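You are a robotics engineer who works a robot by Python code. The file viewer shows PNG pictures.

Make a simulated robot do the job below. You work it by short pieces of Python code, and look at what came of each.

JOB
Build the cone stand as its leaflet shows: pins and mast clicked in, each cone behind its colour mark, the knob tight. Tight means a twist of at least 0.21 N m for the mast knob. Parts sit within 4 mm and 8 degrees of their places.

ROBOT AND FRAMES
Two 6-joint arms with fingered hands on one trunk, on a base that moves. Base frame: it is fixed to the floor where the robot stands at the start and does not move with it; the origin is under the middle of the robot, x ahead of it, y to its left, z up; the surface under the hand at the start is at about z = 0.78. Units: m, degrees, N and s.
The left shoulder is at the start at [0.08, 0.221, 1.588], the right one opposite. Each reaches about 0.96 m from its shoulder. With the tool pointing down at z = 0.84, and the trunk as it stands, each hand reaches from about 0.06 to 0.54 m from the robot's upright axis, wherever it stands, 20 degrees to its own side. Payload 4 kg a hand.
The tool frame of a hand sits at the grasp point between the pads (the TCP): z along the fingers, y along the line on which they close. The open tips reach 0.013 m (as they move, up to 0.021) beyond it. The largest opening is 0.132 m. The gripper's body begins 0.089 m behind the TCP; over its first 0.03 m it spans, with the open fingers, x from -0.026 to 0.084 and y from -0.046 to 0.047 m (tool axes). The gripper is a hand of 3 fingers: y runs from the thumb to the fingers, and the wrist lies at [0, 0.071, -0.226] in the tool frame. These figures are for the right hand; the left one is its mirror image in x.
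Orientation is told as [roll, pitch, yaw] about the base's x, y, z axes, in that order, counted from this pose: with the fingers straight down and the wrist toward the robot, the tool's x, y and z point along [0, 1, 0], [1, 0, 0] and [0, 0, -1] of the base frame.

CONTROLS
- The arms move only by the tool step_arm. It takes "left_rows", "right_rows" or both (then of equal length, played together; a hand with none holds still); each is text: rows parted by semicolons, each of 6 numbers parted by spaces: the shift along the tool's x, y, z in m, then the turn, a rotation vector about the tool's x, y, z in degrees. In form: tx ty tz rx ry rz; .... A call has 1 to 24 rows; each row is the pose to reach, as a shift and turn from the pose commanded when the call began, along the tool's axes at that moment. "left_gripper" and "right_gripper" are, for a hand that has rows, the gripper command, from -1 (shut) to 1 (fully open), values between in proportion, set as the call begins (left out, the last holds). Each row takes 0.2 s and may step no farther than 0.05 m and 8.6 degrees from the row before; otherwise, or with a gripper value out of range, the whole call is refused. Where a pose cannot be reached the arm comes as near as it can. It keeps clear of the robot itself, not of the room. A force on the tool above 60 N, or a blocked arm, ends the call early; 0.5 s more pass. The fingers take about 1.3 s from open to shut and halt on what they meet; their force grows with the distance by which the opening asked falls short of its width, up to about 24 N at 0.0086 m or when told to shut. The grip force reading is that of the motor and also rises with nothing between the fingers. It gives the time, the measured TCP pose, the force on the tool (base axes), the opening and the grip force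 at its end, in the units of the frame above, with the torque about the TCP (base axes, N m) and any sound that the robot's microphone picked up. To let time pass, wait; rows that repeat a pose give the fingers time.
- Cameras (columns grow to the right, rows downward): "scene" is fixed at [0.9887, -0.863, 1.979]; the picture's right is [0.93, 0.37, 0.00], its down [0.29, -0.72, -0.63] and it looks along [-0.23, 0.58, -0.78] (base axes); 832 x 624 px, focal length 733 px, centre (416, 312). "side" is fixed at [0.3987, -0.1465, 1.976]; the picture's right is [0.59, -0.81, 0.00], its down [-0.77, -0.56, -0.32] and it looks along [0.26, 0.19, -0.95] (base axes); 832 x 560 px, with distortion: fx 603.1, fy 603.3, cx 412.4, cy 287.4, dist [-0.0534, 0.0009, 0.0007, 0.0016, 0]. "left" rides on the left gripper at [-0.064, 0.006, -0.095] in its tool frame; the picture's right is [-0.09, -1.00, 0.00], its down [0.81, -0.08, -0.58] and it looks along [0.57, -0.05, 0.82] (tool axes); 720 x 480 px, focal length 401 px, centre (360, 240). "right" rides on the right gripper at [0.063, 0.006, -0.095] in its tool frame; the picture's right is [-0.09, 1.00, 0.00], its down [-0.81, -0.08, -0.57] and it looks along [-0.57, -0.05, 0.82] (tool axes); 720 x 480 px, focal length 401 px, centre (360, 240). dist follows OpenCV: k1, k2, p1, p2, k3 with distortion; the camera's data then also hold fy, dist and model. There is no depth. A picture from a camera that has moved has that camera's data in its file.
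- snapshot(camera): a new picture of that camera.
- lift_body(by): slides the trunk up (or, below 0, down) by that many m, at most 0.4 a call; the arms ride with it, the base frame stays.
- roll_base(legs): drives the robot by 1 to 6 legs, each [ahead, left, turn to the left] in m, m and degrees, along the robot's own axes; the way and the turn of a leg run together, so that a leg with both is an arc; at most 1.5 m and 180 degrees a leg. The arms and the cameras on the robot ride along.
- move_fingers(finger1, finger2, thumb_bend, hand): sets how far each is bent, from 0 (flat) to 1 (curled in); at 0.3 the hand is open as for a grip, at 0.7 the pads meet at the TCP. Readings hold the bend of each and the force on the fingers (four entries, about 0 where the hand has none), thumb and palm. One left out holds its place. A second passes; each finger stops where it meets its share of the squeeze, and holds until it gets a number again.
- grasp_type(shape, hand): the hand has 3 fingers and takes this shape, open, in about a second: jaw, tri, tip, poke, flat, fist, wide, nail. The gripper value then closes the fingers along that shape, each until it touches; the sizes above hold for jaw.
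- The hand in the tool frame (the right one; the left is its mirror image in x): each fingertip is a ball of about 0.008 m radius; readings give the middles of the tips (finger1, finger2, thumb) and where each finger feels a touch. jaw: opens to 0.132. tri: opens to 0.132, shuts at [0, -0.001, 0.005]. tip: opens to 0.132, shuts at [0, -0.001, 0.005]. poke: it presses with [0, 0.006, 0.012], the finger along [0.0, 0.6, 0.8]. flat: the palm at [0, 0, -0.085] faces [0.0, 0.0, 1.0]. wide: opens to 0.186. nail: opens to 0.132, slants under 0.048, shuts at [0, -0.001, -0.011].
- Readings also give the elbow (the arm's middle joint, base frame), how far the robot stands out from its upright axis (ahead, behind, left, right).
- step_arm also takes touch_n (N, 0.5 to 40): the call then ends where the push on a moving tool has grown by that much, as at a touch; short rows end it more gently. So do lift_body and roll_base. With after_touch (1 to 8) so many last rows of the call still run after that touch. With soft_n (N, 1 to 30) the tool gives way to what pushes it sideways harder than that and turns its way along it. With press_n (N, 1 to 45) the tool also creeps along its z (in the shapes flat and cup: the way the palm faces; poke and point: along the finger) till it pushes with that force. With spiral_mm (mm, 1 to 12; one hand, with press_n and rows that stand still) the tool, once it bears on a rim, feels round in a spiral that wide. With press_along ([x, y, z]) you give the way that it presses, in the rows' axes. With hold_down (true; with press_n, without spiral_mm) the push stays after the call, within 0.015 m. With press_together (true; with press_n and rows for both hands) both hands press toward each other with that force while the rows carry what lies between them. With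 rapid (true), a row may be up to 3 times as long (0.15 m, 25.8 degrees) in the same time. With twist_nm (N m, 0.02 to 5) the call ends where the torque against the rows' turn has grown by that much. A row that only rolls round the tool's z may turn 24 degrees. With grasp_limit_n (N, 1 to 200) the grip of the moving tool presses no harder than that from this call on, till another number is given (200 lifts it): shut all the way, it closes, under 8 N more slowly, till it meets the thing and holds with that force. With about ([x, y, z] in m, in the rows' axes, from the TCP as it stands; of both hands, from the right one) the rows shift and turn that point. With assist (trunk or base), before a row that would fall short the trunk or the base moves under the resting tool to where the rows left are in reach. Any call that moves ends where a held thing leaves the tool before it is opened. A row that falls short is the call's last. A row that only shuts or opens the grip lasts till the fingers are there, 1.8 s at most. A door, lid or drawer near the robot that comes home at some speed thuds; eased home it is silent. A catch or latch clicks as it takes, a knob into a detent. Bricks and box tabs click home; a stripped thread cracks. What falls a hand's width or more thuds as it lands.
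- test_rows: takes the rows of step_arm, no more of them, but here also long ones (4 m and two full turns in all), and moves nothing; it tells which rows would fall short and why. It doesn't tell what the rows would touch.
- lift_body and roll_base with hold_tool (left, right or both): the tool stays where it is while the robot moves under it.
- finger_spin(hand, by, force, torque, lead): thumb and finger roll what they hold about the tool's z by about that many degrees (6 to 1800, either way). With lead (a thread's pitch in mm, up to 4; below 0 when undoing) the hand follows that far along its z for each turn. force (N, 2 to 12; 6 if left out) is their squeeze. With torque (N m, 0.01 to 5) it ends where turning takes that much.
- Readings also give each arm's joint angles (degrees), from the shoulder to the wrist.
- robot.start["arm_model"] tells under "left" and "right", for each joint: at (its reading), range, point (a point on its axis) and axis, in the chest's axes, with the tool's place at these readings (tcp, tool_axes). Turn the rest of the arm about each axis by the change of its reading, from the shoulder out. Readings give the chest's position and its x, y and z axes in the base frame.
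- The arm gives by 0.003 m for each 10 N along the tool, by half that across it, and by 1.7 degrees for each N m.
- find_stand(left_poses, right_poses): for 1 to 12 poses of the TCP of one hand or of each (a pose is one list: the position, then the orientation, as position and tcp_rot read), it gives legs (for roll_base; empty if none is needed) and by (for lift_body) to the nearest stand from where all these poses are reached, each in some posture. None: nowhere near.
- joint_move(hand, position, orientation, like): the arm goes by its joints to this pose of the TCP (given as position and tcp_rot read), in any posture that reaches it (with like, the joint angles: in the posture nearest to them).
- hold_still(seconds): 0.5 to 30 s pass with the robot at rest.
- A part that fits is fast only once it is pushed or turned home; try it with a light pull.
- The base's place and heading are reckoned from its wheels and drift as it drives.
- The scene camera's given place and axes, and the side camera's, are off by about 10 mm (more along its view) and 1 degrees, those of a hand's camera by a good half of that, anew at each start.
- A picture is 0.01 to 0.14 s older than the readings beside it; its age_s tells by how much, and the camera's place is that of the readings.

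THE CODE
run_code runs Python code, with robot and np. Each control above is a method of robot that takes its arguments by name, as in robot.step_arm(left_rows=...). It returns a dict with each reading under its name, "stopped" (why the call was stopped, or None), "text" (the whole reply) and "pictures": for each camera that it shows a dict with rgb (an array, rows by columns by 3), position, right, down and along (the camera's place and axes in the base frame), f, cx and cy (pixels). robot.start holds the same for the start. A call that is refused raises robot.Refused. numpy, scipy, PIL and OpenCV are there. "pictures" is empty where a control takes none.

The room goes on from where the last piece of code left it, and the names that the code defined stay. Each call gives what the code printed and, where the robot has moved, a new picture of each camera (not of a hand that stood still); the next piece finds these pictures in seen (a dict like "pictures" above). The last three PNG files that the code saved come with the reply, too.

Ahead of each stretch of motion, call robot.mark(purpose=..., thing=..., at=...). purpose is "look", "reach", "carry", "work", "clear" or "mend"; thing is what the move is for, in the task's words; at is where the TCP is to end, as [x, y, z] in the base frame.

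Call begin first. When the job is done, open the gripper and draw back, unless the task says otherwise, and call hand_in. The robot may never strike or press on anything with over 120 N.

Request:
begin()

```text
The code runs in /workdir/runs/start0.
clock: 0.0
left_position: [0.4425, 0.5927, 0.9874]
left_tcp_rot: [0.0, 0.0, 0.0]
left_force: [-0.4, -0.9, -0.3]
left_wrist_torque: [-0.01, 0.01, 0.01]
left_opening: 0.1317
left_grasp_force: 0.1
left_shape: jaw
left_bend: [0.3, 0.3, 0.3]
left_finger forces: [0.1, 0.1, 0.0, 0.1, 0.0, 0.1]
left_fingertips: [[-0.0119, 0.0743, 0.0051], [0.0116, 0.0746, 0.0049], [0.0002, -0.0741, 0.0043]]
left_joint angles: [40.9, 32.3, 0.0, 51.3, -27.2, -113.3, -45.1]
left_elbow: [0.2557, 0.3745, 1.2908]
right_position: [0.6099, -0.3052, 0.9894]
right_tcp_rot: [-0.1, -0.2, 0.0]
right_force: [0.5, 0.2, 0.9]
right_wrist_torque: [-0.03, 0.01, 0.02]
right_opening: 0.132
right_grasp_force: 0.1
right_shape: jaw
right_bend: [0.3, 0.3, 0.3]
right_finger forces: [0.0, 0.0, 0.0, 0.1, 0.1, 0.0]
right_fingertips: [[0.0117, 0.0739, 0.0047], [-0.012, 0.0744, 0.0046], [0.0004, -0.0745, 0.0041]]
right_joint angles: [8.2, 41.6, 0.0, 35.0, -5.8, -115.8, -8.9]
right_elbow: [0.3542, -0.2596, 1.332]
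trunk travel left (down, up): [-0.84, 0.0]
robot x, y, heading: [0.0032, 0.0046, -0.4]
stands out: [0.738, 0.29, 0.649, 0.35]
chest position: [0.0053, 0.0004, 1.5871]
chest axes: [[1.0, 0.0, -0.0031], [0.0, 1.0, -0.0008], [0.0031, 0.0008, 1.0]]
at 0 s; pictures: scene, right, left, side
```

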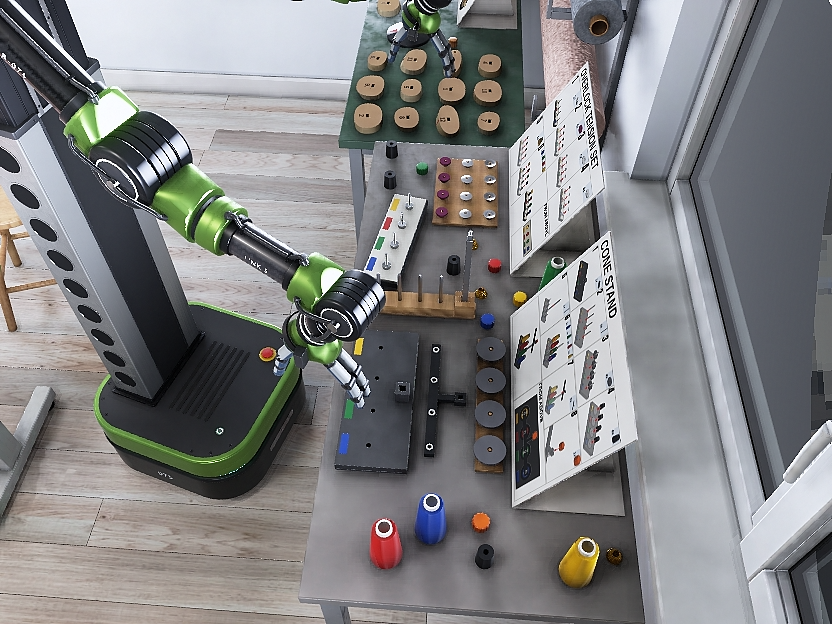

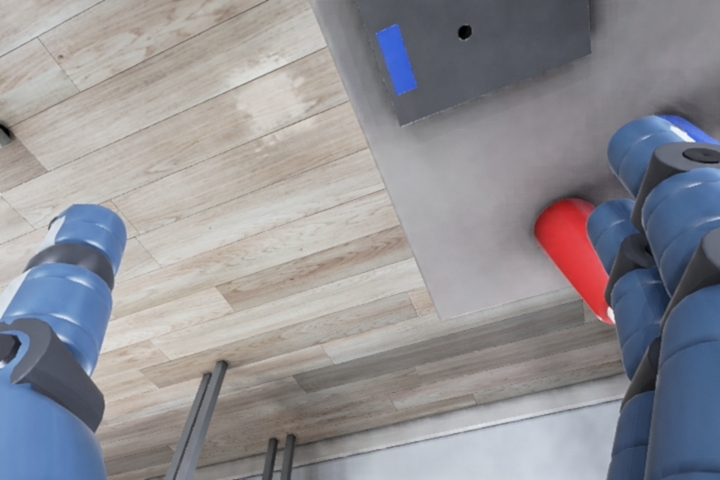

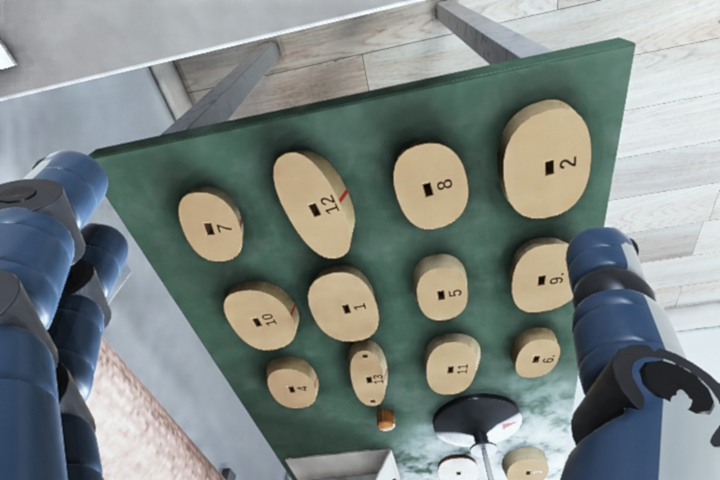

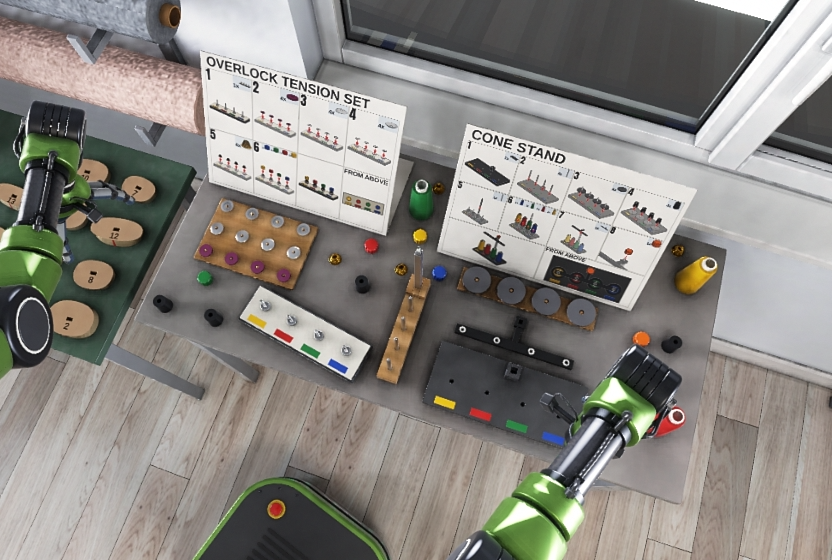

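```python
from PIL import Image
import cv2, json
S=robot.start
print(S.keys())
for k,p in S['pictures'].items():
    print(k,{a:(b if a!='rgb' else b.shape) for a,b in p.items()})
print(S['arm_model'])
def crop(p,x0,y0,x1,y1,s,name):
    im=Image.fromarray(p['rgb'] if isinstance(p,dict) else p).crop((x0,y0,x1,y1)).resize((int((x1-x0)*s),int((y1-y0)*s)),Image.LANCZOS); im.save(name)
crop(S['pictures']['side'],430,115,710,320,5,'a.png')
crop(S['pictures']['scene'],500,220,650,520,4,'b.png')
```

```text
dict_keys(['stopped', 'text', 'clock', 'left_position', 'left_tcp_rot', 'left_force', 'left_wrist_torque', 'left_opening', 'left_grasp_force', 'left_shape', 'left_bend', 'left_finger forces', 'left_fingertips', 'left_joint angles', 'left_elbow', 'right_position', 'right_tcp_rot', 'right_force', 'right_wrist_torque', 'right_opening', 'right_grasp_force', 'right_shape', 'right_bend', 'right_finger forces', 'right_fingertips', 'right_joint angles', 'right_elbow', 'trunk travel left (down, up)', 'robot x, y, heading', 'stands out', 'chest position', 'chest axes', 'pictures', 'arm_model'])
scene {'position': array([ 0.9887, -0.863 ,  1.979 ]), 'right': array([0.9297, 0.3684, 0.    ]), 'down': array([ 0.2868, -0.7239, -0.6275]), 'along': array([-0.2312,  0.5834, -0.7786]), 'f': 733.4, 'cx': 416.0, 'cy': 312.0, 'age_s': 0.08, 'rgb': (624, 832, 3)}
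right {'position': array([ 0.6142, -0.2424,  1.0841]), 'right': array([ 0.9956, -0.0932,  0.0029]), 'down': array([-0.078 , -0.8146,  0.5747]), 'along': array([-0.0511, -0.5724, -0.8183]), 'f': 400.6, 'cx': 360.0, 'cy': 240.0, 'age_s': 0.037, 'rgb': (480, 720, 3)}
left {'position': array([0.4478, 0.5294, 1.0823]), 'right': array([-0.9956, -0.0936,  0.0022]), 'down': array([-0.0753,  0.8146,  0.575 ]), 'along': array([-0.0557,  0.5724, -0.8181]), 'f': 400.6, 'cx': 360.0, 'cy': 240.0, 'age_s': 0.045, 'rgb': (480, 720, 3)}
side {'position': array([ 0.3987, -0.1465,  1.976 ]), 'right': array([ 0.5898, -0.8076,  0.    ]), 'down': array([-0.7651, -0.5587, -0.3201]), 'along': array([ 0.2585,  0.1888, -0.9474]), 'f': 603.1, 'cx': 412.4, 'cy': 287.4, 'fy': 603.3, 'dist': array([-0.0534,  0.0009,  0.0007,  0.0016,  0.    ]), 'model': 'radial', 'age_s': 0.06, 'rgb': (560, 832, 3)}
{'left': {'at': [40.9, 32.32, 0.0, 51.27, -27.18, -113.33, -45.1], 'range': [[-107.0, 107.0], [-66.0, 124.0], [0.0, 0.0], [2.0, 147.0], [-164.0, 164.0], [-115.0, 115.0], [-172.0, 172.0]], 'point': [[0.0747, 0.2195, 0.1042], [0.075, 0.2196, 0.0005], [0.1208, 0.2591, -0.0943], [0.2517, 0.3721, -0.2954], [0.3309, 0.4406, -0.345], [0.5056, 0.5919, -0.3703], [0.4609, 0.5919, -0.4242]], 'axis': [[-0.0031, -0.0008, 1.0], [0.6547, -0.7559, 0.0015], [0.0, 0.0, 0.0], [0.6547, -0.7559, 0.0015], [-0.7515, -0.6507, 0.1088], [0.5453, -0.7054, -0.4528], [0.6387, -0.0002, 0.7695]], 'slides': [False, False, False, False, False, False, False], 'tcp': [0.4361, 0.592, -0.5963], 'tool_axes': [[-0.0004, 1.0, 0.0006], [1.0, 0.0004, 0.0053], [0.0053, 0.0006, -1.0]]}, 'right': {'at': [8.17, 41.57, 0.0, 35.05, -5.82, -115.84, -8.85], 'range': [[-107.0, 107.0], [-66.0, 124.0], [0.0, 0.0], [2.0, 147.0], [-164.0, 164.0], [-115.0, 115.0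], [-172.0, 172.0]], 'point': [[0.0747, -0.2221, 0.1038], [0.075, -0.2221, 0.0002], [0.1492, -0.2326, -0.0837], [0.3502, -0.2613, -0.2543], [0.4471, -0.2751, -0.3163], [0.6712, -0.3072, -0.3694], [0.6268, -0.3072, -0.4234]], 'axis': [[0.0031, 0.0008, -1.0], [-0.1421, -0.9899, -0.0012], [0.0, 0.0, 0.0], [-0.1421, -0.9899, -0.0012], [0.9637, -0.1381, -0.2284], [-0.1184, -0.9882, 0.0975], [-0.6354, -0.0001, -0.7722]], 'slides': [False, False, False, False, False, False, False], 'tcp': [0.6027, -0.3072, -0.5957], 'tool_axes': [[-0.0004, 1.0, 0.0003], [1.0, 0.0004, 0.0096], [0.0096, 0.0003, -1.0]]}}
at 0 s; pictures: a.png, b.png
```

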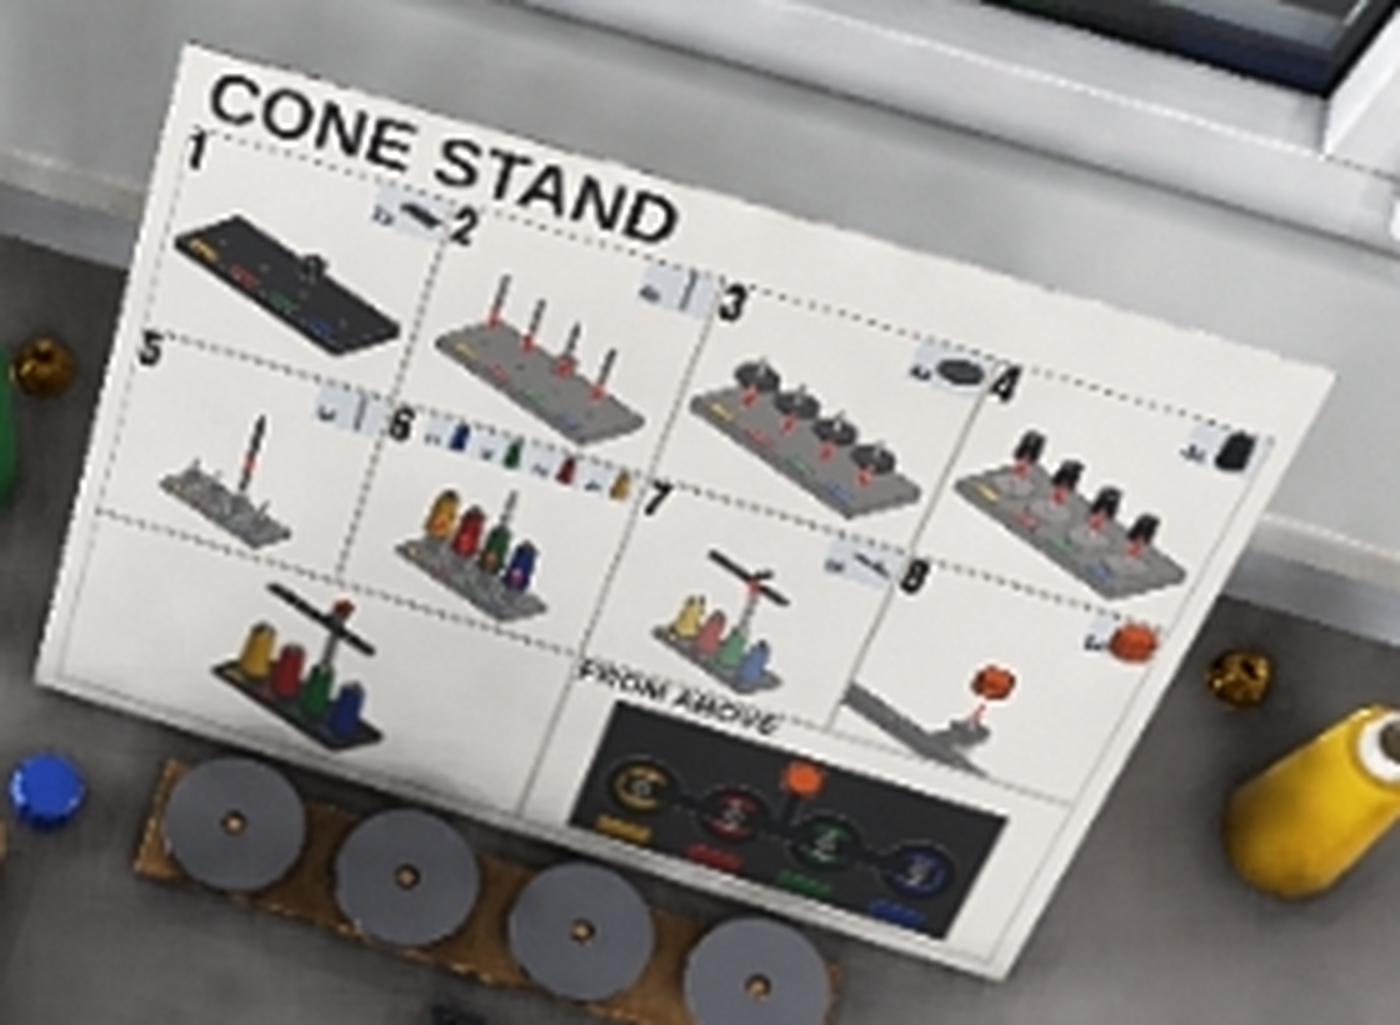

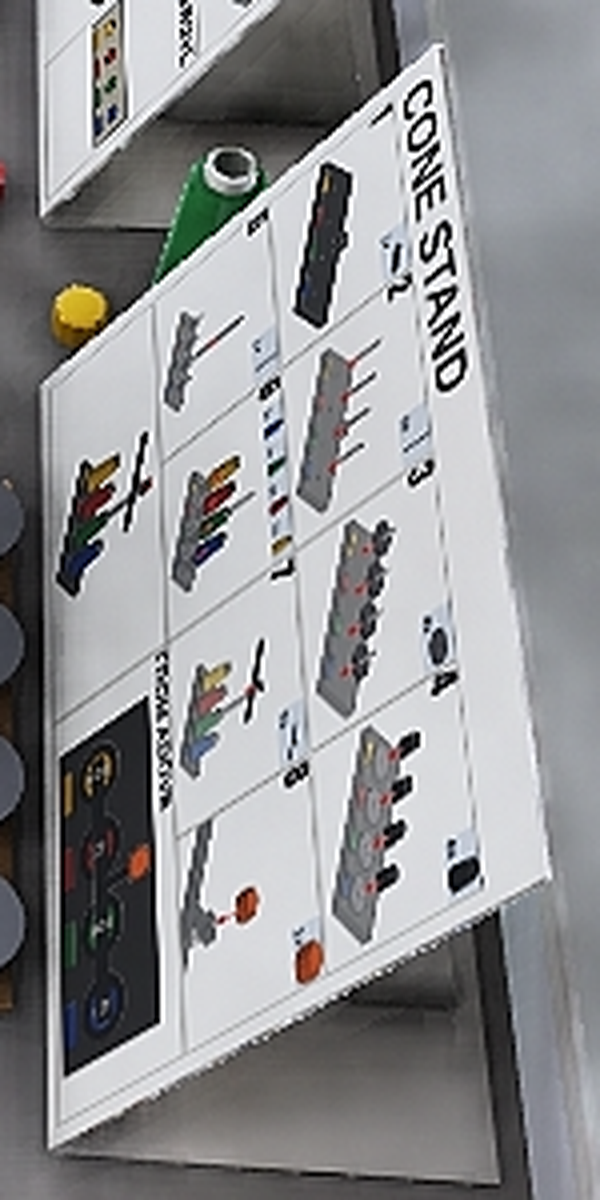

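```python
crop(S['pictures']['side'],330,160,600,460,4.5,'a.png')
crop(S['pictures']['scene'],330,200,560,490,4.5,'b.png')
crop(S['pictures']['scene'],330,420,650,620,4,'c.png')
```

```text
at 0 s; pictures: a.png, b.png, c.png
```

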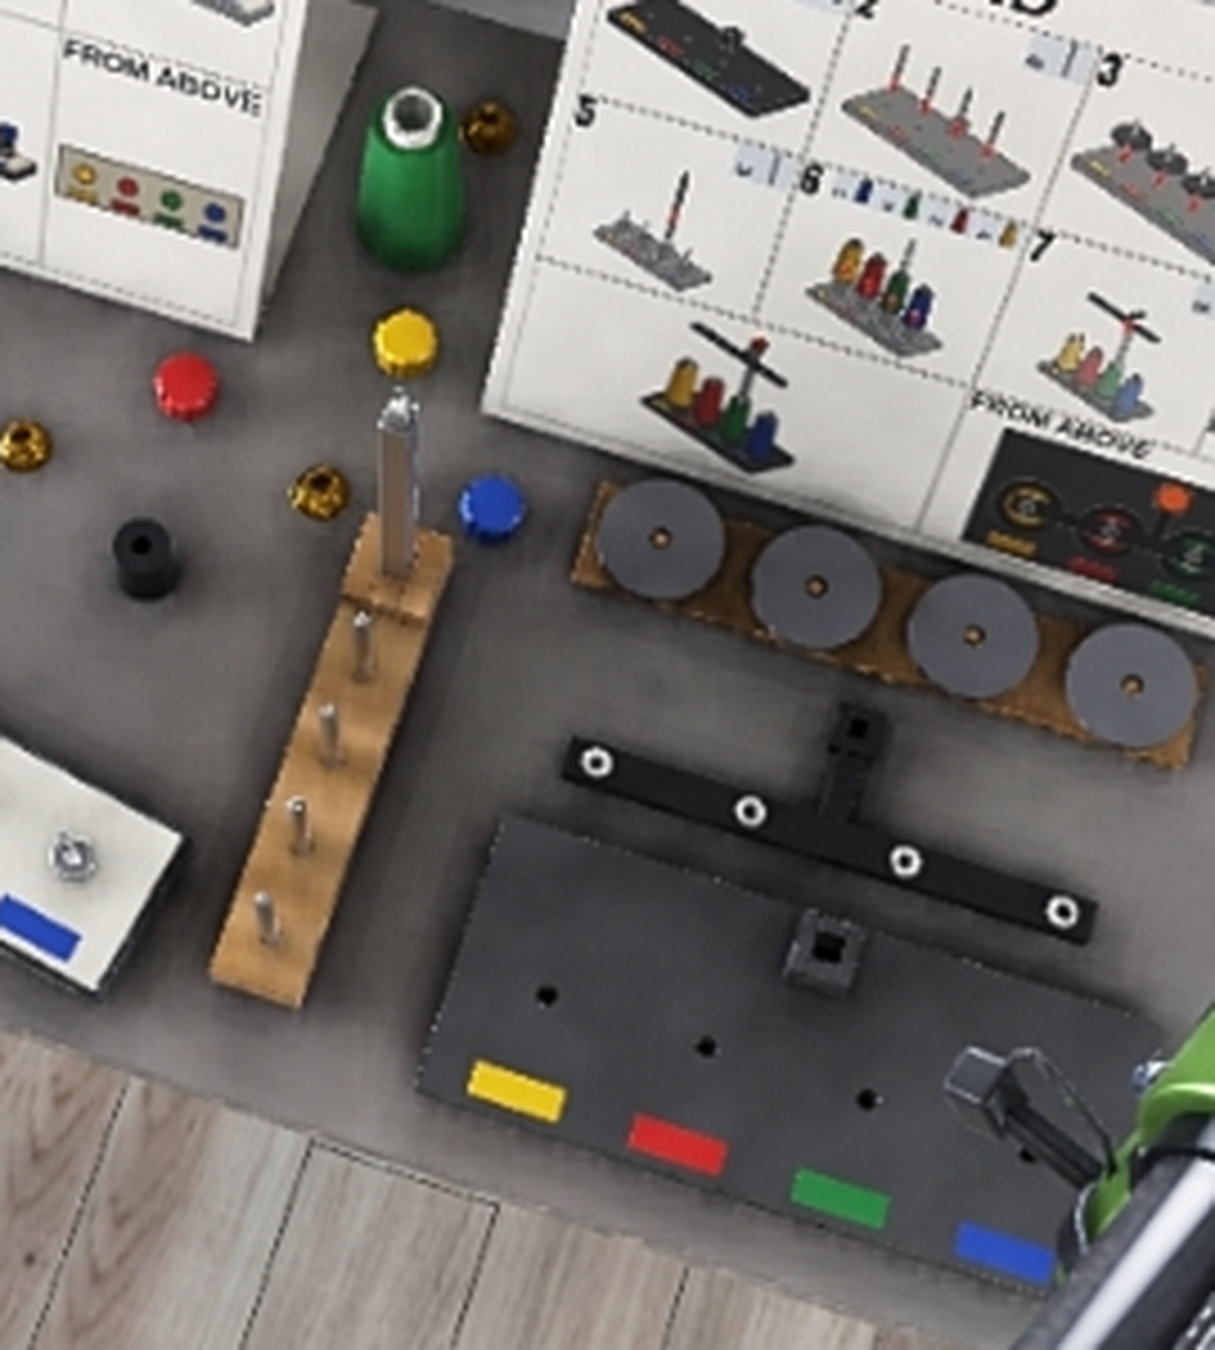

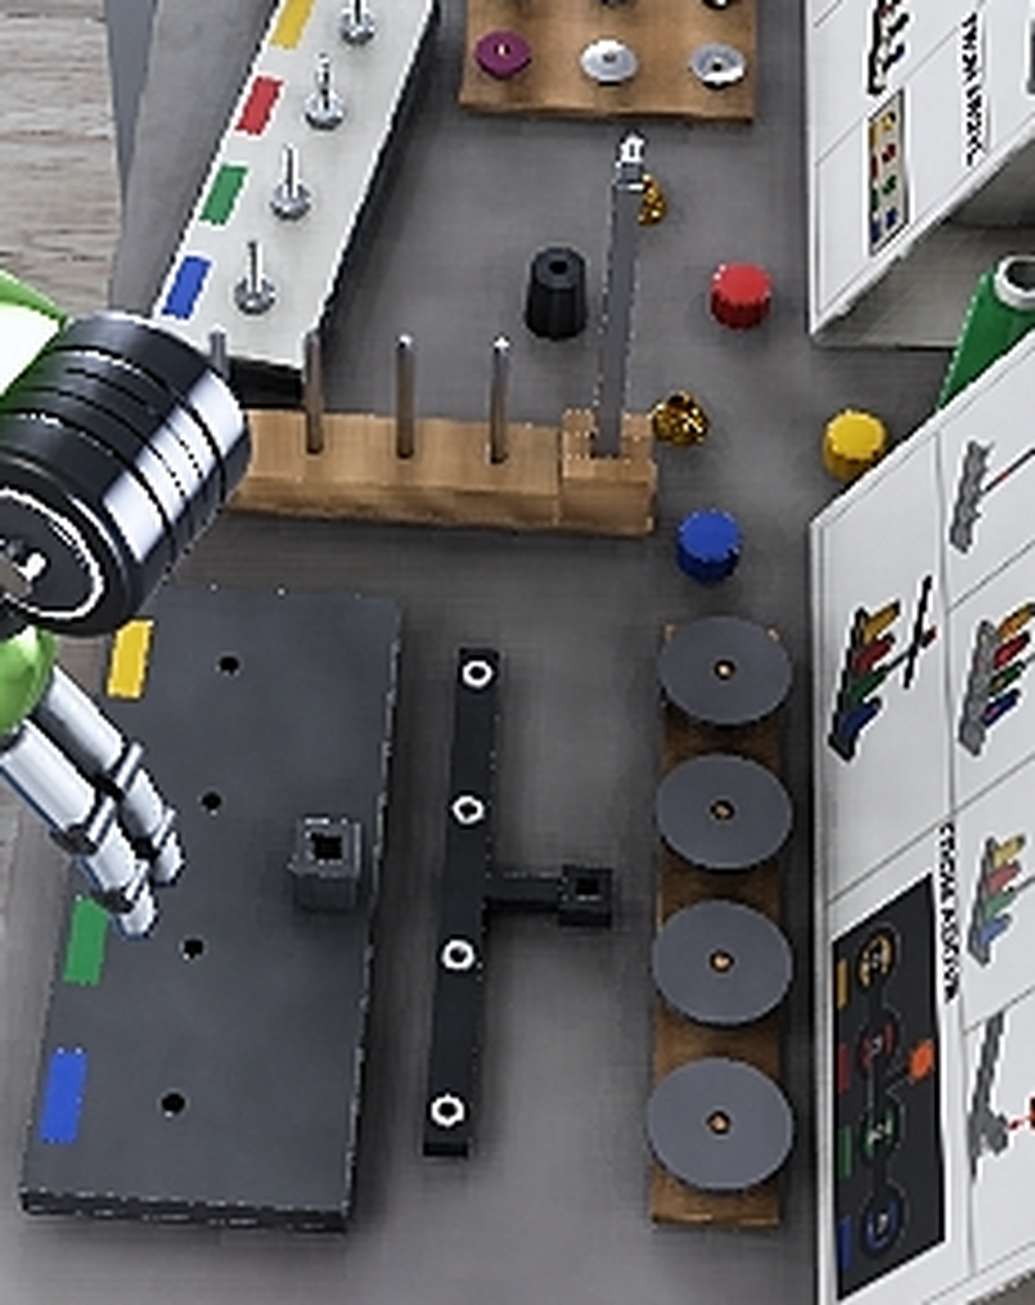

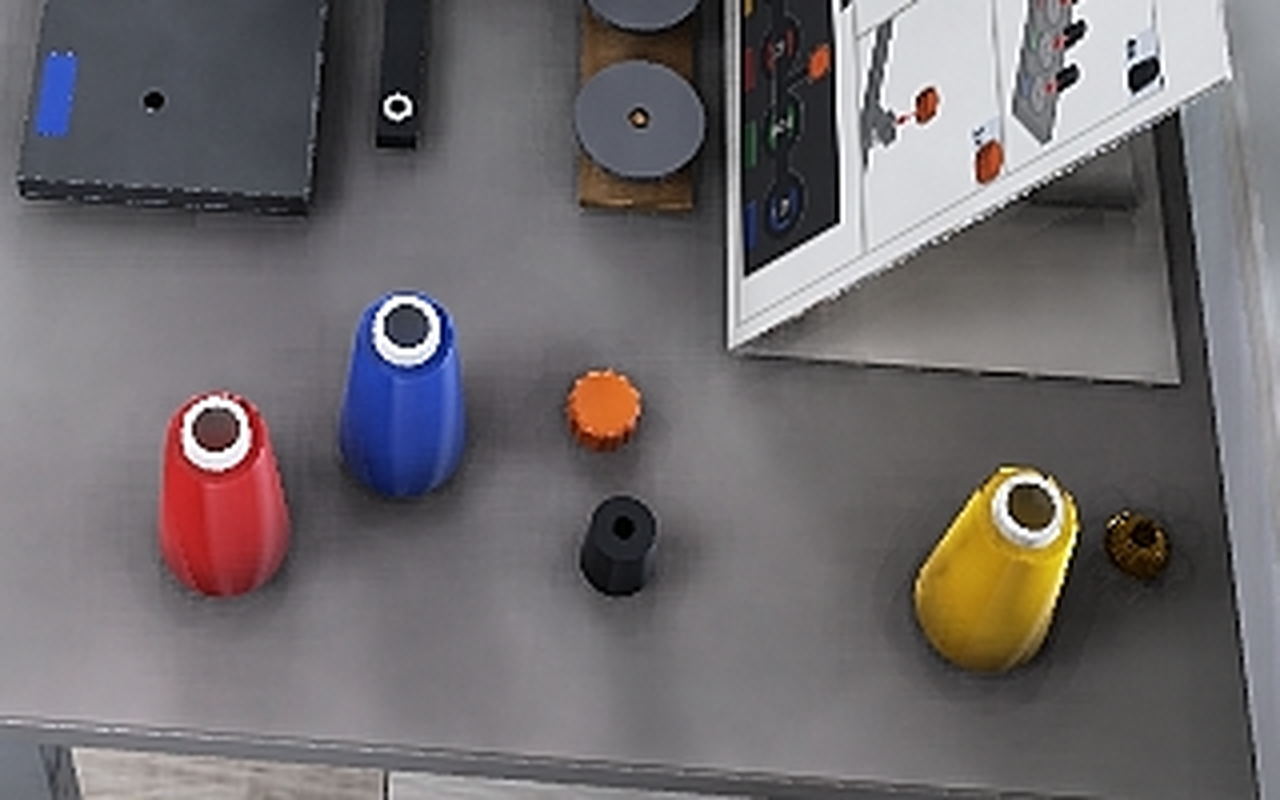

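```python
from scipy.spatial.transform import Rotation as Rot
from scipy.optimize import least_squares
from PIL import ImageDraw
np.set_printoptions(precision=4,suppress=True,linewidth=160)
def camR(p): return np.array([p['right'],p['down'],p['along']],float)
def ray(p,u,v):
    fx=p['f']; fy=p.get('fy',fx)
    if 'dist' in p:
        K=np.array([[fx,0,p['cx']],[0,fy,p['cy']],[0,0,1.]])
        x,y=cv2.undistortPoints(np.array([[[u,v]]],float),K,np.array(p['dist'],float))[0,0]
    else: x,y=(u-p['cx'])/fx,(v-p['cy'])/fy
    d=camR(p).T@np.array([x,y,1.]); return np.array(p['position'],float),d/np.linalg.norm(d)
def proj(p,X):
    q=camR(p)@(np.array(X,float)-p['position']); x,y=q[0]/q[2],q[1]/q[2]
    if 'dist' in p:
        k1,k2,p1,p2,k3=p['dist']; r2=x*x+y*y; s=1+k1*r2+k2*r2*r2+k3*r2**3
        x,y=x*s+2*p1*x*y+p2*(r2+2*x*x), y*s+p1*(r2+2*y*y)+2*p2*x*y
    return np.array([p['f']*x+p['cx'],p.get('fy',p['f'])*y+p['cy']])
def onz(p,u,v,z):
    o,d=ray(p,u,v); return o+d*(z-o[2])/d[2]
def tri(obs):
    A=np.zeros((3,3));b=np.zeros(3)
    for p,u,v in obs:
        o,d=ray(p,u,v); M=np.eye(3)-np.outer(d,d); A+=M;b+=M@o
    X=np.linalg.solve(A,b); return X,[np.round(proj(p,X)-[u,v],1) for p,u,v in obs]
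def gcrop(p,x0,y0,x1,y1,s,name,step=10,pts=None,gamma=1.0):
    # pixel coordinate convention: continuous, pixel i covers [i,i+1)
    a=p['rgb'] if isinstance(p,dict) else p
    if gamma!=1: a=(255*(a/255.)**gamma).astype(np.uint8)
    im=Image.fromarray(a).crop((x0,y0,x1,y1)).resize((int((x1-x0)*s),int((y1-y0)*s)),Image.BICUBIC)
    d=ImageDraw.Draw(im)
    for x in range((x0//step+1)*step,x1,step):
        d.line([((x-x0)*s,0),((x-x0)*s,8)],fill=(255,255,0)); d.text(((x-x0)*s+2,8),str(x),fill=(255,255,0))
    for y in range((y0//step+1)*step,y1,step):
        d.line([(0,(y-y0)*s),(8,(y-y0)*s)],fill=(255,255,0)); d.text((10,(y-y0)*s-5),str(y),fill=(255,255,0))
    if pts is not None:
        for q in pts:
            x,y=(q[0]-x0)*s,(q[1]-y0)*s
            d.line([(x-5,y),(x+5,y)],fill=(255,0,255)); d.line([(x,y-5),(x,y+5)],fill=(255,0,255))
    if name: im.save(name)
    return im
sc=S['pictures']['scene']; sd=S['pictures']['side']; rc=S['pictures']['right']; lc=S['pictures']['left']
A=lambda x,y:(330+x/4.5,160+y/4.5)
B=lambda x,y:(330+x/4.5,200+y/4.5)
pairs={
'h1':(A(547,995),B(229,664)),'h2':(A(706,1047),B(211,801)),'h3':(A(867,1100),B(193,947)),'h4':(A(1027,1153),B(173,1103)),
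'sock':(A(828,948),B(326,846)),
'e1':(A(596,762),B(477,672)),'e2':(A(750,811),B(468,809)),'e3':(A(905,860),B(458,955)),'e4':(A(1062,911),B(447,1110)),
'hub':(A(858,728),B(587,887)),
'd1':(A(660,538),B(724,669)),'d2':(A(816,587),B(722,810)),'d3':(A(973,635),B(721,961)),'d4':(A(1132,685),B(719,1123)),
'p4':(A(362,619),B(501,344)),'p3':(A(326,711),B(405,342)),'p2':(A(296,804),B(312,337)),'p1':(A(262,899),B(218,333)),
'p4b':(A(365,677),B(498,458)),'p3b':(A(332,763),B(405,453)),'p2b':(A(301,851),B(315,449)),
'mast':(A(400,396),B(632,141)),
'k3':(A(142,544),B(558,267)),'bluek':(A(493,505),B(709,535)),'redk':(A(185,382),B(741,284)),'yelk':(A(406,338),B(855,433)),
'green':(A(412,112),(558,261.5)),
}
for k,(a,b) in pairs.items():
    print(k,*tri([(sd,*a),(sc,*b)]))
gcrop(sd,560,220,740,460,5,'a.png')
gcrop(sd,140,240,300,350,6,'b.png')
gcrop(sc,370,130,520,230,6,'c.png')
```

```text
h1 [ 0.6077 -0.0887  0.7997] [array([0. , 0.5]), array([ 0.4, -0.2])]
h2 [ 0.6295 -0.1576  0.7993] [array([0. , 0.7]), array([ 0.7, -0.3])]
h3 [ 0.6514 -0.2266  0.7988] [array([0.1, 0.7]), array([ 0.7, -0.3])]
h4 [ 0.673  -0.2949  0.7973] [array([0.1, 0.9]), array([ 0.9, -0.4])]
sock [ 0.6905 -0.1759  0.8249] [array([0. , 0.7]), array([ 0.6, -0.3])]
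e1 [ 0.7089 -0.0457  0.79  ] [array([0. , 0.5]), array([ 0.5, -0.2])]
e2 [ 0.7309 -0.1145  0.7891] [array([0. , 0.6]), array([ 0.6, -0.3])]
e3 [ 0.753  -0.1833  0.7882] [array([0.1, 0.9]), array([ 0.9, -0.4])]
e4 [ 0.7747 -0.2525  0.788 ] [array([0.1, 0.9]), array([ 0.9, -0.4])]
hub [ 0.7918 -0.1328  0.7892] [array([0. , 0.7]), array([ 0.7, -0.3])]
d1 [ 0.8116 -0.0097  0.7983] [array([0. , 0.4]), array([ 0.4, -0.2])]
d2 [ 0.8339 -0.0809  0.7983] [array([0. , 0.5]), array([ 0.5, -0.3])]
d3 [ 0.8568 -0.1516  0.7978] [array([0. , 0.7]), array([ 0.7, -0.4])]
d4 [ 0.8793 -0.2228  0.7975] [array([0.1, 0.8]), array([ 0.8, -0.4])]
p4 [0.6774 0.0616 0.8838] [array([0. , 0.4]), array([ 0.3, -0.2])]
p3 [0.6365 0.0504 0.8802] [array([0. , 0.6]), array([ 0.5, -0.3])]
p2 [0.5971 0.0367 0.8813] [array([0. , 0.5]), array([ 0.4, -0.2])]
p1 [0.5569 0.0242 0.8804] [array([0. , 0.5]), array([ 0.4, -0.2])]
p4b [0.6774 0.0603 0.8052] [array([-0. , -0.3]), array([-0.3,  0.1])]
p3b [0.6363 0.0485 0.8041] [array([-0. , -0.1]), array([-0.1, -0. ])]
p2b [0.5963 0.036  0.8032] [array([-0. , -0.1]), array([-0.1, -0. ])]
mast [0.7254 0.0782 1.0125] [array([0. , 0.5]), array([ 0.4, -0.3])]
k3 [0.6655 0.177  0.8138] [array([0. , 0.2]), array([ 0.2, -0.1])]
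bluek [0.781  0.0626 0.7943] [array([0. , 0.3]), array([ 0.3, -0.2])]
redk [0.7464 0.2159 0.7944] [array([-0. , -0.1]), array([-0.1, -0. ])]
yelk [0.8255 0.1446 0.7953] [array([-0.,  0.]), array([ 0. , -0.1])]
green [0.8836 0.1847 0.8861] [array([0. , 0.3]), array([ 0.2, -0.2])]
at 0 s; pictures: a.png, b.png, c.png
```

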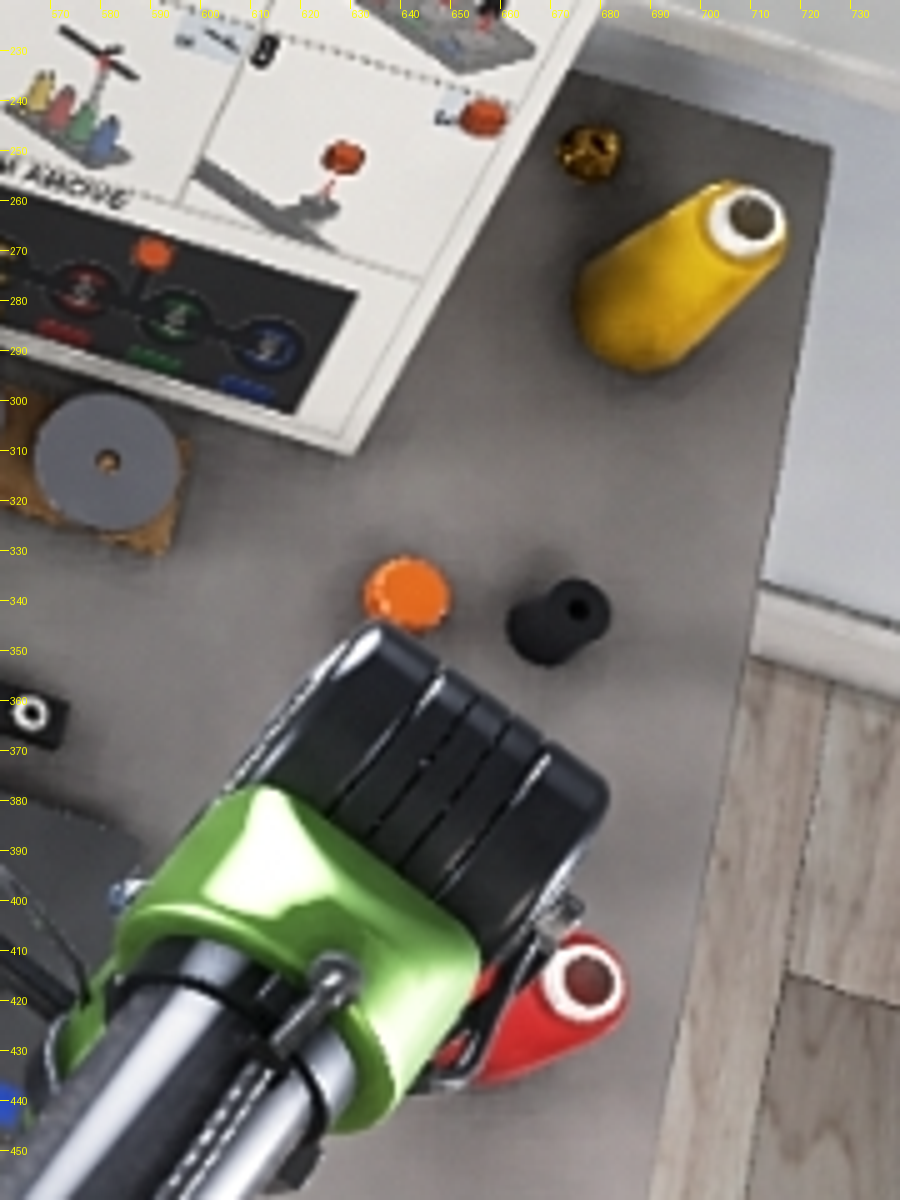

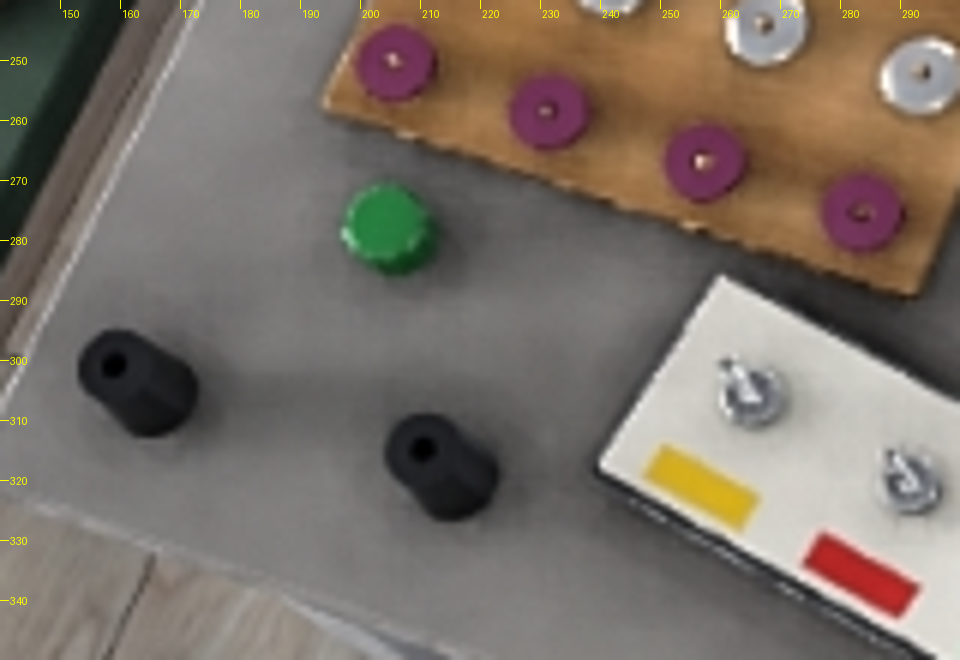

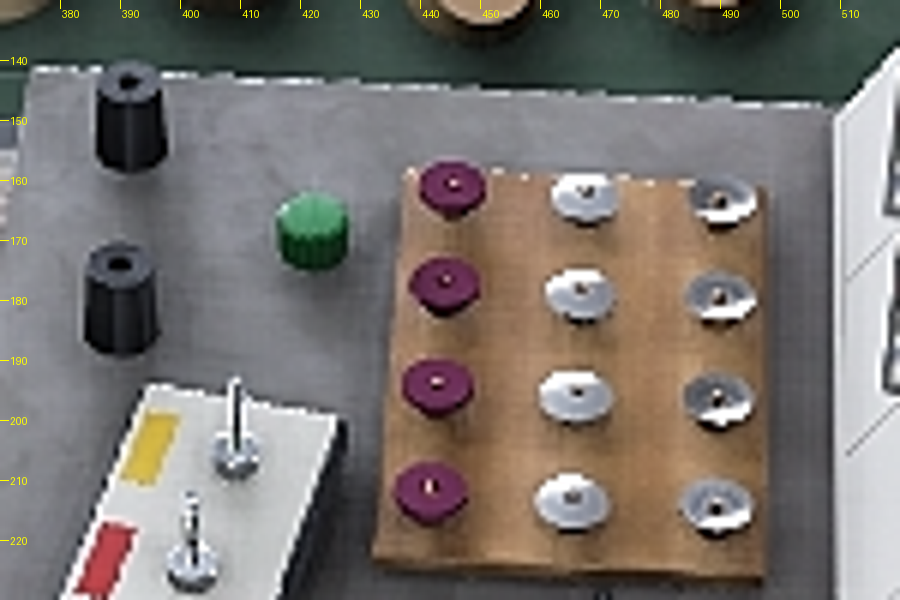

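```python
C=lambda x,y:(330+x/4,420+y/4)
D=lambda x,y:(560+x/5,220+y/5)
E=lambda x,y:(140+x/6,240+y/6)
F=lambda x,y:(370+x/6,130+y/6)
pairs.update({
'k1':(E(113,366),F(129,81)),'k2':(E(422,449),F(120,264)),'k4':(D(578,609),C(623,526)),
'greenk':(E(384,221),F(313,216)),
'yellow':(D(752,216),C(1029,506)),'red':(D(590,979),C(216,429)),'knob':(D(412,592),C(604,403)),
'lf_br':(D(353,456),C(730,350)),'lf_bl':(A(482,411),B(811,523)),
'lf_tl':((467.5,123.6),(610.5,231)),'lf_tr':((697,189.5),(638,440)),
'lf2_br':(A(252,341),B(811,340)),'lf2_tr':((407,107),(605,189)),
'tab_fr':((681,503),(299.5,599)),'tab_fl':((140,322),(375,142)),
'nutR':(D(594,150),C(1143,531)),
'bc1':(A(503,818),B(403,601)),
'rack_far_r':(A(455,540),B(655,460)),
})
P={}
for k,(a,b) in pairs.items():
    X,r=tri([(sd,*a),(sc,*b)]); P[k]=X
    if k not in ['h1']: print(k,X,r)
print(onz(sc,*C(406,326),0.886))
print(onz(rc,464,32,0.797), proj(rc,P['h4']))
print(robot.find_stand.__doc__)
```

```text
h2 [ 0.6295 -0.1576  0.7993] [array([0. , 0.7]), array([ 0.7, -0.3])]
h3 [ 0.6514 -0.2266  0.7988] [array([0.1, 0.7]), array([ 0.7, -0.3])]
h4 [ 0.673  -0.2949  0.7973] [array([0.1, 0.9]), array([ 0.9, -0.4])]
sock [ 0.6905 -0.1759  0.8249] [array([0. , 0.7]), array([ 0.6, -0.3])]
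e1 [ 0.7089 -0.0457  0.79  ] [array([0. , 0.5]), array([ 0.5, -0.2])]
e2 [ 0.7309 -0.1145  0.7891] [array([0. , 0.6]), array([ 0.6, -0.3])]
e3 [ 0.753  -0.1833  0.7882] [array([0.1, 0.9]), array([ 0.9, -0.4])]
e4 [ 0.7747 -0.2525  0.788 ] [array([0.1, 0.9]), array([ 0.9, -0.4])]
hub [ 0.7918 -0.1328  0.7892] [array([0. , 0.7]), array([ 0.7, -0.3])]
d1 [ 0.8116 -0.0097  0.7983] [array([0. , 0.4]), array([ 0.4, -0.2])]
d2 [ 0.8339 -0.0809  0.7983] [array([0. , 0.5]), array([ 0.5, -0.3])]
d3 [ 0.8568 -0.1516  0.7978] [array([0. , 0.7]), array([ 0.7, -0.4])]
d4 [ 0.8793 -0.2228  0.7975] [array([0.1, 0.8]), array([ 0.8, -0.4])]
p4 [0.6774 0.0616 0.8838] [array([0. , 0.4]), array([ 0.3, -0.2])]
p3 [0.6365 0.0504 0.8802] [array([0. , 0.6]), array([ 0.5, -0.3])]
p2 [0.5971 0.0367 0.8813] [array([0. , 0.5]), array([ 0.4, -0.2])]
p1 [0.5569 0.0242 0.8804] [array([0. , 0.5]), array([ 0.4, -0.2])]
p4b [0.6774 0.0603 0.8052] [array([-0. , -0.3]), array([-0.3,  0.1])]
p3b [0.6363 0.0485 0.8041] [array([-0. , -0.1]), array([-0.1, -0. ])]
p2b [0.5963 0.036  0.8032] [array([-0. , -0.1]), array([-0.1, -0. ])]
mast [0.7254 0.0782 1.0125] [array([0. , 0.5]), array([ 0.4, -0.3])]
k3 [0.6655 0.177  0.8138] [array([0. , 0.2]), array([ 0.2, -0.1])]
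bluek [0.781  0.0626 0.7943] [array([0. , 0.3]), array([ 0.3, -0.2])]
redk [0.7464 0.2159 0.7944] [array([-0. , -0.1]), array([-0.1, -0. ])]
yelk [0.8255 0.1446 0.7953] [array([-0.,  0.]), array([ 0. , -0.1])]
green [0.8836 0.1847 0.8861] [array([0. , 0.3]), array([ 0.2, -0.2])]
k1 [0.3878 0.4845 0.8186] [array([-0.1, -0.6]), array([-0.5,  0.2])]
k2 [0.4286 0.3793 0.817 ] [array([-0. , -0.4]), array([-0.3,  0.1])]
k4 [ 0.9321 -0.4074  0.8105] [array([0.1, 1.2]), array([ 1.3, -0.6])]
greenk [0.4825 0.4535 0.8003] [array([-0. , -0.4]), array([-0.3,  0.1])]
yellow [ 1.0775 -0.372   0.8861] [array([0.1, 1.5]), array([ 1.8, -0.9])]
red [ 0.7781 -0.4593  0.8883] [array([0.2, 1.4]), array([ 1.6, -0.6])]
knob [ 0.907  -0.3527  0.7915] [array([0.1, 1.1]), array([ 1.2, -0.5])]
lf_br [ 0.9487 -0.3057  0.7803] [array([0.1, 0.7]), array([ 0.8, -0.4])]
lf_bl [0.8206 0.0963 0.782 ] [array([0. , 0.3]), array([ 0.3, -0.2])]
lf_tl [0.9668 0.1448 1.0393] [array([-0. , -0.2]), array([-0.2,  0.1])]
lf_tr [ 1.0965 -0.2576  1.0358] [array([0., 1.]), array([ 1.1, -0.6])]
lf2_br [0.7865 0.2073 0.7792] [array([-0. ,  0.1]), array([ 0. , -0.1])]
lf2_tr [0.9327 0.2561 1.0362] [array([-0. , -0.3]), array([-0.3,  0.1])]
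tab_fr [ 0.6767 -0.5769  0.7729] [array([0.3, 1.4]), array([ 1.5, -0.5])]
tab_fl [0.3331 0.4992 0.7956] [array([-0.1, -1.7]), array([-1.3,  0.5])]
nutR [ 1.1299 -0.3215  0.7844] [array([0. , 0.2]), array([ 0.2, -0.1])]
bc1 [ 0.6637 -0.0259  0.7947] [array([-0. , -0.5]), array([-0.5,  0.2])]
rack_far_r [0.7487 0.0627 0.831 ] [array([-0.1, -1.6]), array([-1.5,  0.6])]
[ 0.829  -0.3934  0.886 ]
[ 0.678  -0.2871  0.797 ] [455.7547  46.2307]
None
at 0 s; pictures: none, as the robot has not moved
```

```python
AM=S['arm_model']
def fk(hand,q,allpts=False):
    m=AM[hand]; Rm=np.eye(3); t=np.zeros(3); pts=[]
    for i in range(7):
        ax=np.array(m['axis'][i],float); pt=np.array(m['point'][i],float)
        pts.append(Rm@pt+t)
        if i==2: continue
        Ri=Rot.from_rotvec(ax/np.linalg.norm(ax)*np.radians(q[i]-m['at'][i])).as_matrix()
        t=t+Rm@(pt-Ri@pt); Rm=Rm@Ri
    p=Rm@np.array(m['tcp'])+t; Rt=Rm@np.array(m['tool_axes']).T
    return (p,Rt,np.array(pts)) if allpts else (p,Rt)
R0=np.array([[0,1,0],[1,0,0],[0,0,-1.]]).T
def rpy2R(r): return Rot.from_euler('xyz',r,degrees=True).as_matrix()@R0
def R2rpy(Rm): return Rot.from_matrix(Rm@R0.T).as_euler('xyz',degrees=True)
def ik(hand,p,Rt,q0):
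    m=AM[hand]; idx=[0,1,3,4,5,6]; rg=np.array(m['range'])[idx]
    def f(x):
        q=np.zeros(7); q[idx]=x; pp,RR=fk(hand,q)
        return np.r_[(pp-p),0.2*Rot.from_matrix(RR@Rt.T).as_rotvec()]
    x0=np.clip(np.array(q0,float)[idx],rg[:,0]+1e-3,rg[:,1]-1e-3)
    s=least_squares(f,x0,bounds=(rg[:,0],rg[:,1]),x_scale=50,xtol=1e-7,ftol=1e-9,max_nfev=40)
    q=np.zeros(7); q[idx]=s.x; return q,np.linalg.norm(s.fun)
for h in ['left','right']:
    p,Rt,pts=fk(h,S[h+'_joint angles'],True)
    print(p+S['chest position'],R2rpy(Rt),np.linalg.norm(pts[3]-pts[1]),np.linalg.norm(pts[5]-pts[3]))
TH=np.degrees(np.arctan2(*(P['h4']-P['h1'])[[0,1]]*[1,-1])); print(TH)
def toT(X,th=None):
    t=np.radians(TH if th is None else th); return np.array([X[0]*np.cos(t)+X[1]*np.sin(t),-X[0]*np.sin(t)+X[1]*np.cos(t),X[2]])
def fromT(X,th=None):
    t=np.radians(TH if th is None else th); return np.array([X[0]*np.cos(t)-X[1]*np.sin(t),X[0]*np.sin(t)+X[1]*np.cos(t),X[2]])
P['blue']=onz(sc,*C(406,326),0.887)
for k in P: print(k,toT(P[k]))
print('estop',tri([(sd,277,508),(sc,267,353)]))
for uv in [(298,355),(285,334),(270,430),(240,465),(205,472),(110,420),(97,395),(200,303)]:
    print(uv,onz(sc,*uv,0.25))
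gcrop(sc,0,0,420,520,2.4,'a.png',step=20)
gcrop(sd,0,280,420,560,2.6,'b.png',step=20)
```

```text
[0.4414 0.5925 0.9908] [ 0.0722 -0.3194  0.0069] 0.3768765713068405 0.34407449679273105
[ 0.6081 -0.3069  0.9914] [ 0.0663 -0.5725  0.0303] 0.3768845048552675 0.34408693615578034
17.55247222255786
h1 [ 0.5527 -0.2679  0.7997]
h2 [ 0.5527 -0.3401  0.7993]
h3 [ 0.5528 -0.4125  0.7988]
h4 [ 0.5527 -0.4842  0.7973]
sock [ 0.6053 -0.376   0.8249]
e1 [ 0.6621 -0.2574  0.79  ]
e2 [ 0.6624 -0.3296  0.7891]
e3 [ 0.6626 -0.4018  0.7882]
e4 [ 0.6624 -0.4744  0.788 ]
hub [ 0.7149 -0.3655  0.7892]
d1 [ 0.7709 -0.254   0.7983]
d2 [ 0.7707 -0.3286  0.7983]
d3 [ 0.7712 -0.4029  0.7978]
d4 [ 0.7712 -0.4776  0.7975]
p4 [ 0.6645 -0.1455  0.8838]
p3 [ 0.6221 -0.1439  0.8802]
p2 [ 0.5803 -0.1451  0.8813]
p1 [ 0.5383 -0.1448  0.8804]
p4b [ 0.664  -0.1468  0.8052]
p3b [ 0.6213 -0.1457  0.8041]
p2b [ 0.5794 -0.1455  0.8032]
mast [ 0.7152 -0.1442  1.0125]
k3 [ 0.6879 -0.032   0.8138]
bluek [ 0.7635 -0.1759  0.7943]
redk [ 0.7768 -0.0192  0.7944]
yelk [ 0.8307 -0.1111  0.7953]
green [ 0.8982 -0.0904  0.8861]
k1 [0.5159 0.345  0.8186]
k2 [0.523  0.2323 0.817 ]
k4 [ 0.7658 -0.6695  0.8105]
greenk [0.5968 0.2869 0.8003]
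yellow [ 0.9152 -0.6796  0.8861]
red [ 0.6034 -0.6726  0.8883]
knob [ 0.7584 -0.6099  0.7915]
lf_br [ 0.8124 -0.5775  0.7803]
lf_bl [ 0.8115 -0.1556  0.782 ]
lf_tl [ 0.9655 -0.1535  1.0393]
lf_tr [ 0.9678 -0.5763  1.0358]
lf2_br [ 0.8124 -0.0395  0.7792]
lf2_tr [ 0.9665 -0.0372  1.0362]
tab_fr [ 0.4712 -0.7541  0.7729]
tab_fl [0.4681 0.3755 0.7956]
nutR [ 0.9804 -0.6473  0.7844]
bc1 [ 0.6249 -0.2248  0.7947]
rack_far_r [ 0.7328 -0.166   0.831 ]
blue [ 0.6718 -0.6256  0.887 ]
estop (array([0.1455, 0.1167, 0.2781]), [array([-0. ,  0.7]), array([ 0.6, -0.2])])
(298, 355) [0.2169 0.1584 0.25  ]
(285, 334) [0.146  0.2122 0.25  ]
(270, 430) [ 0.2611 -0.0893  0.25  ]
(240, 465) [ 0.2388 -0.2091  0.25  ]
(205, 472) [ 0.1651 -0.2596  0.25  ]
(110, 420) [-0.1564 -0.2216  0.25  ]
(97, 395) [-0.2387 -0.1686  0.25  ]
(200, 303) [-0.1519  0.222   0.25  ]
at 0 s; pictures: a.png, b.png
```

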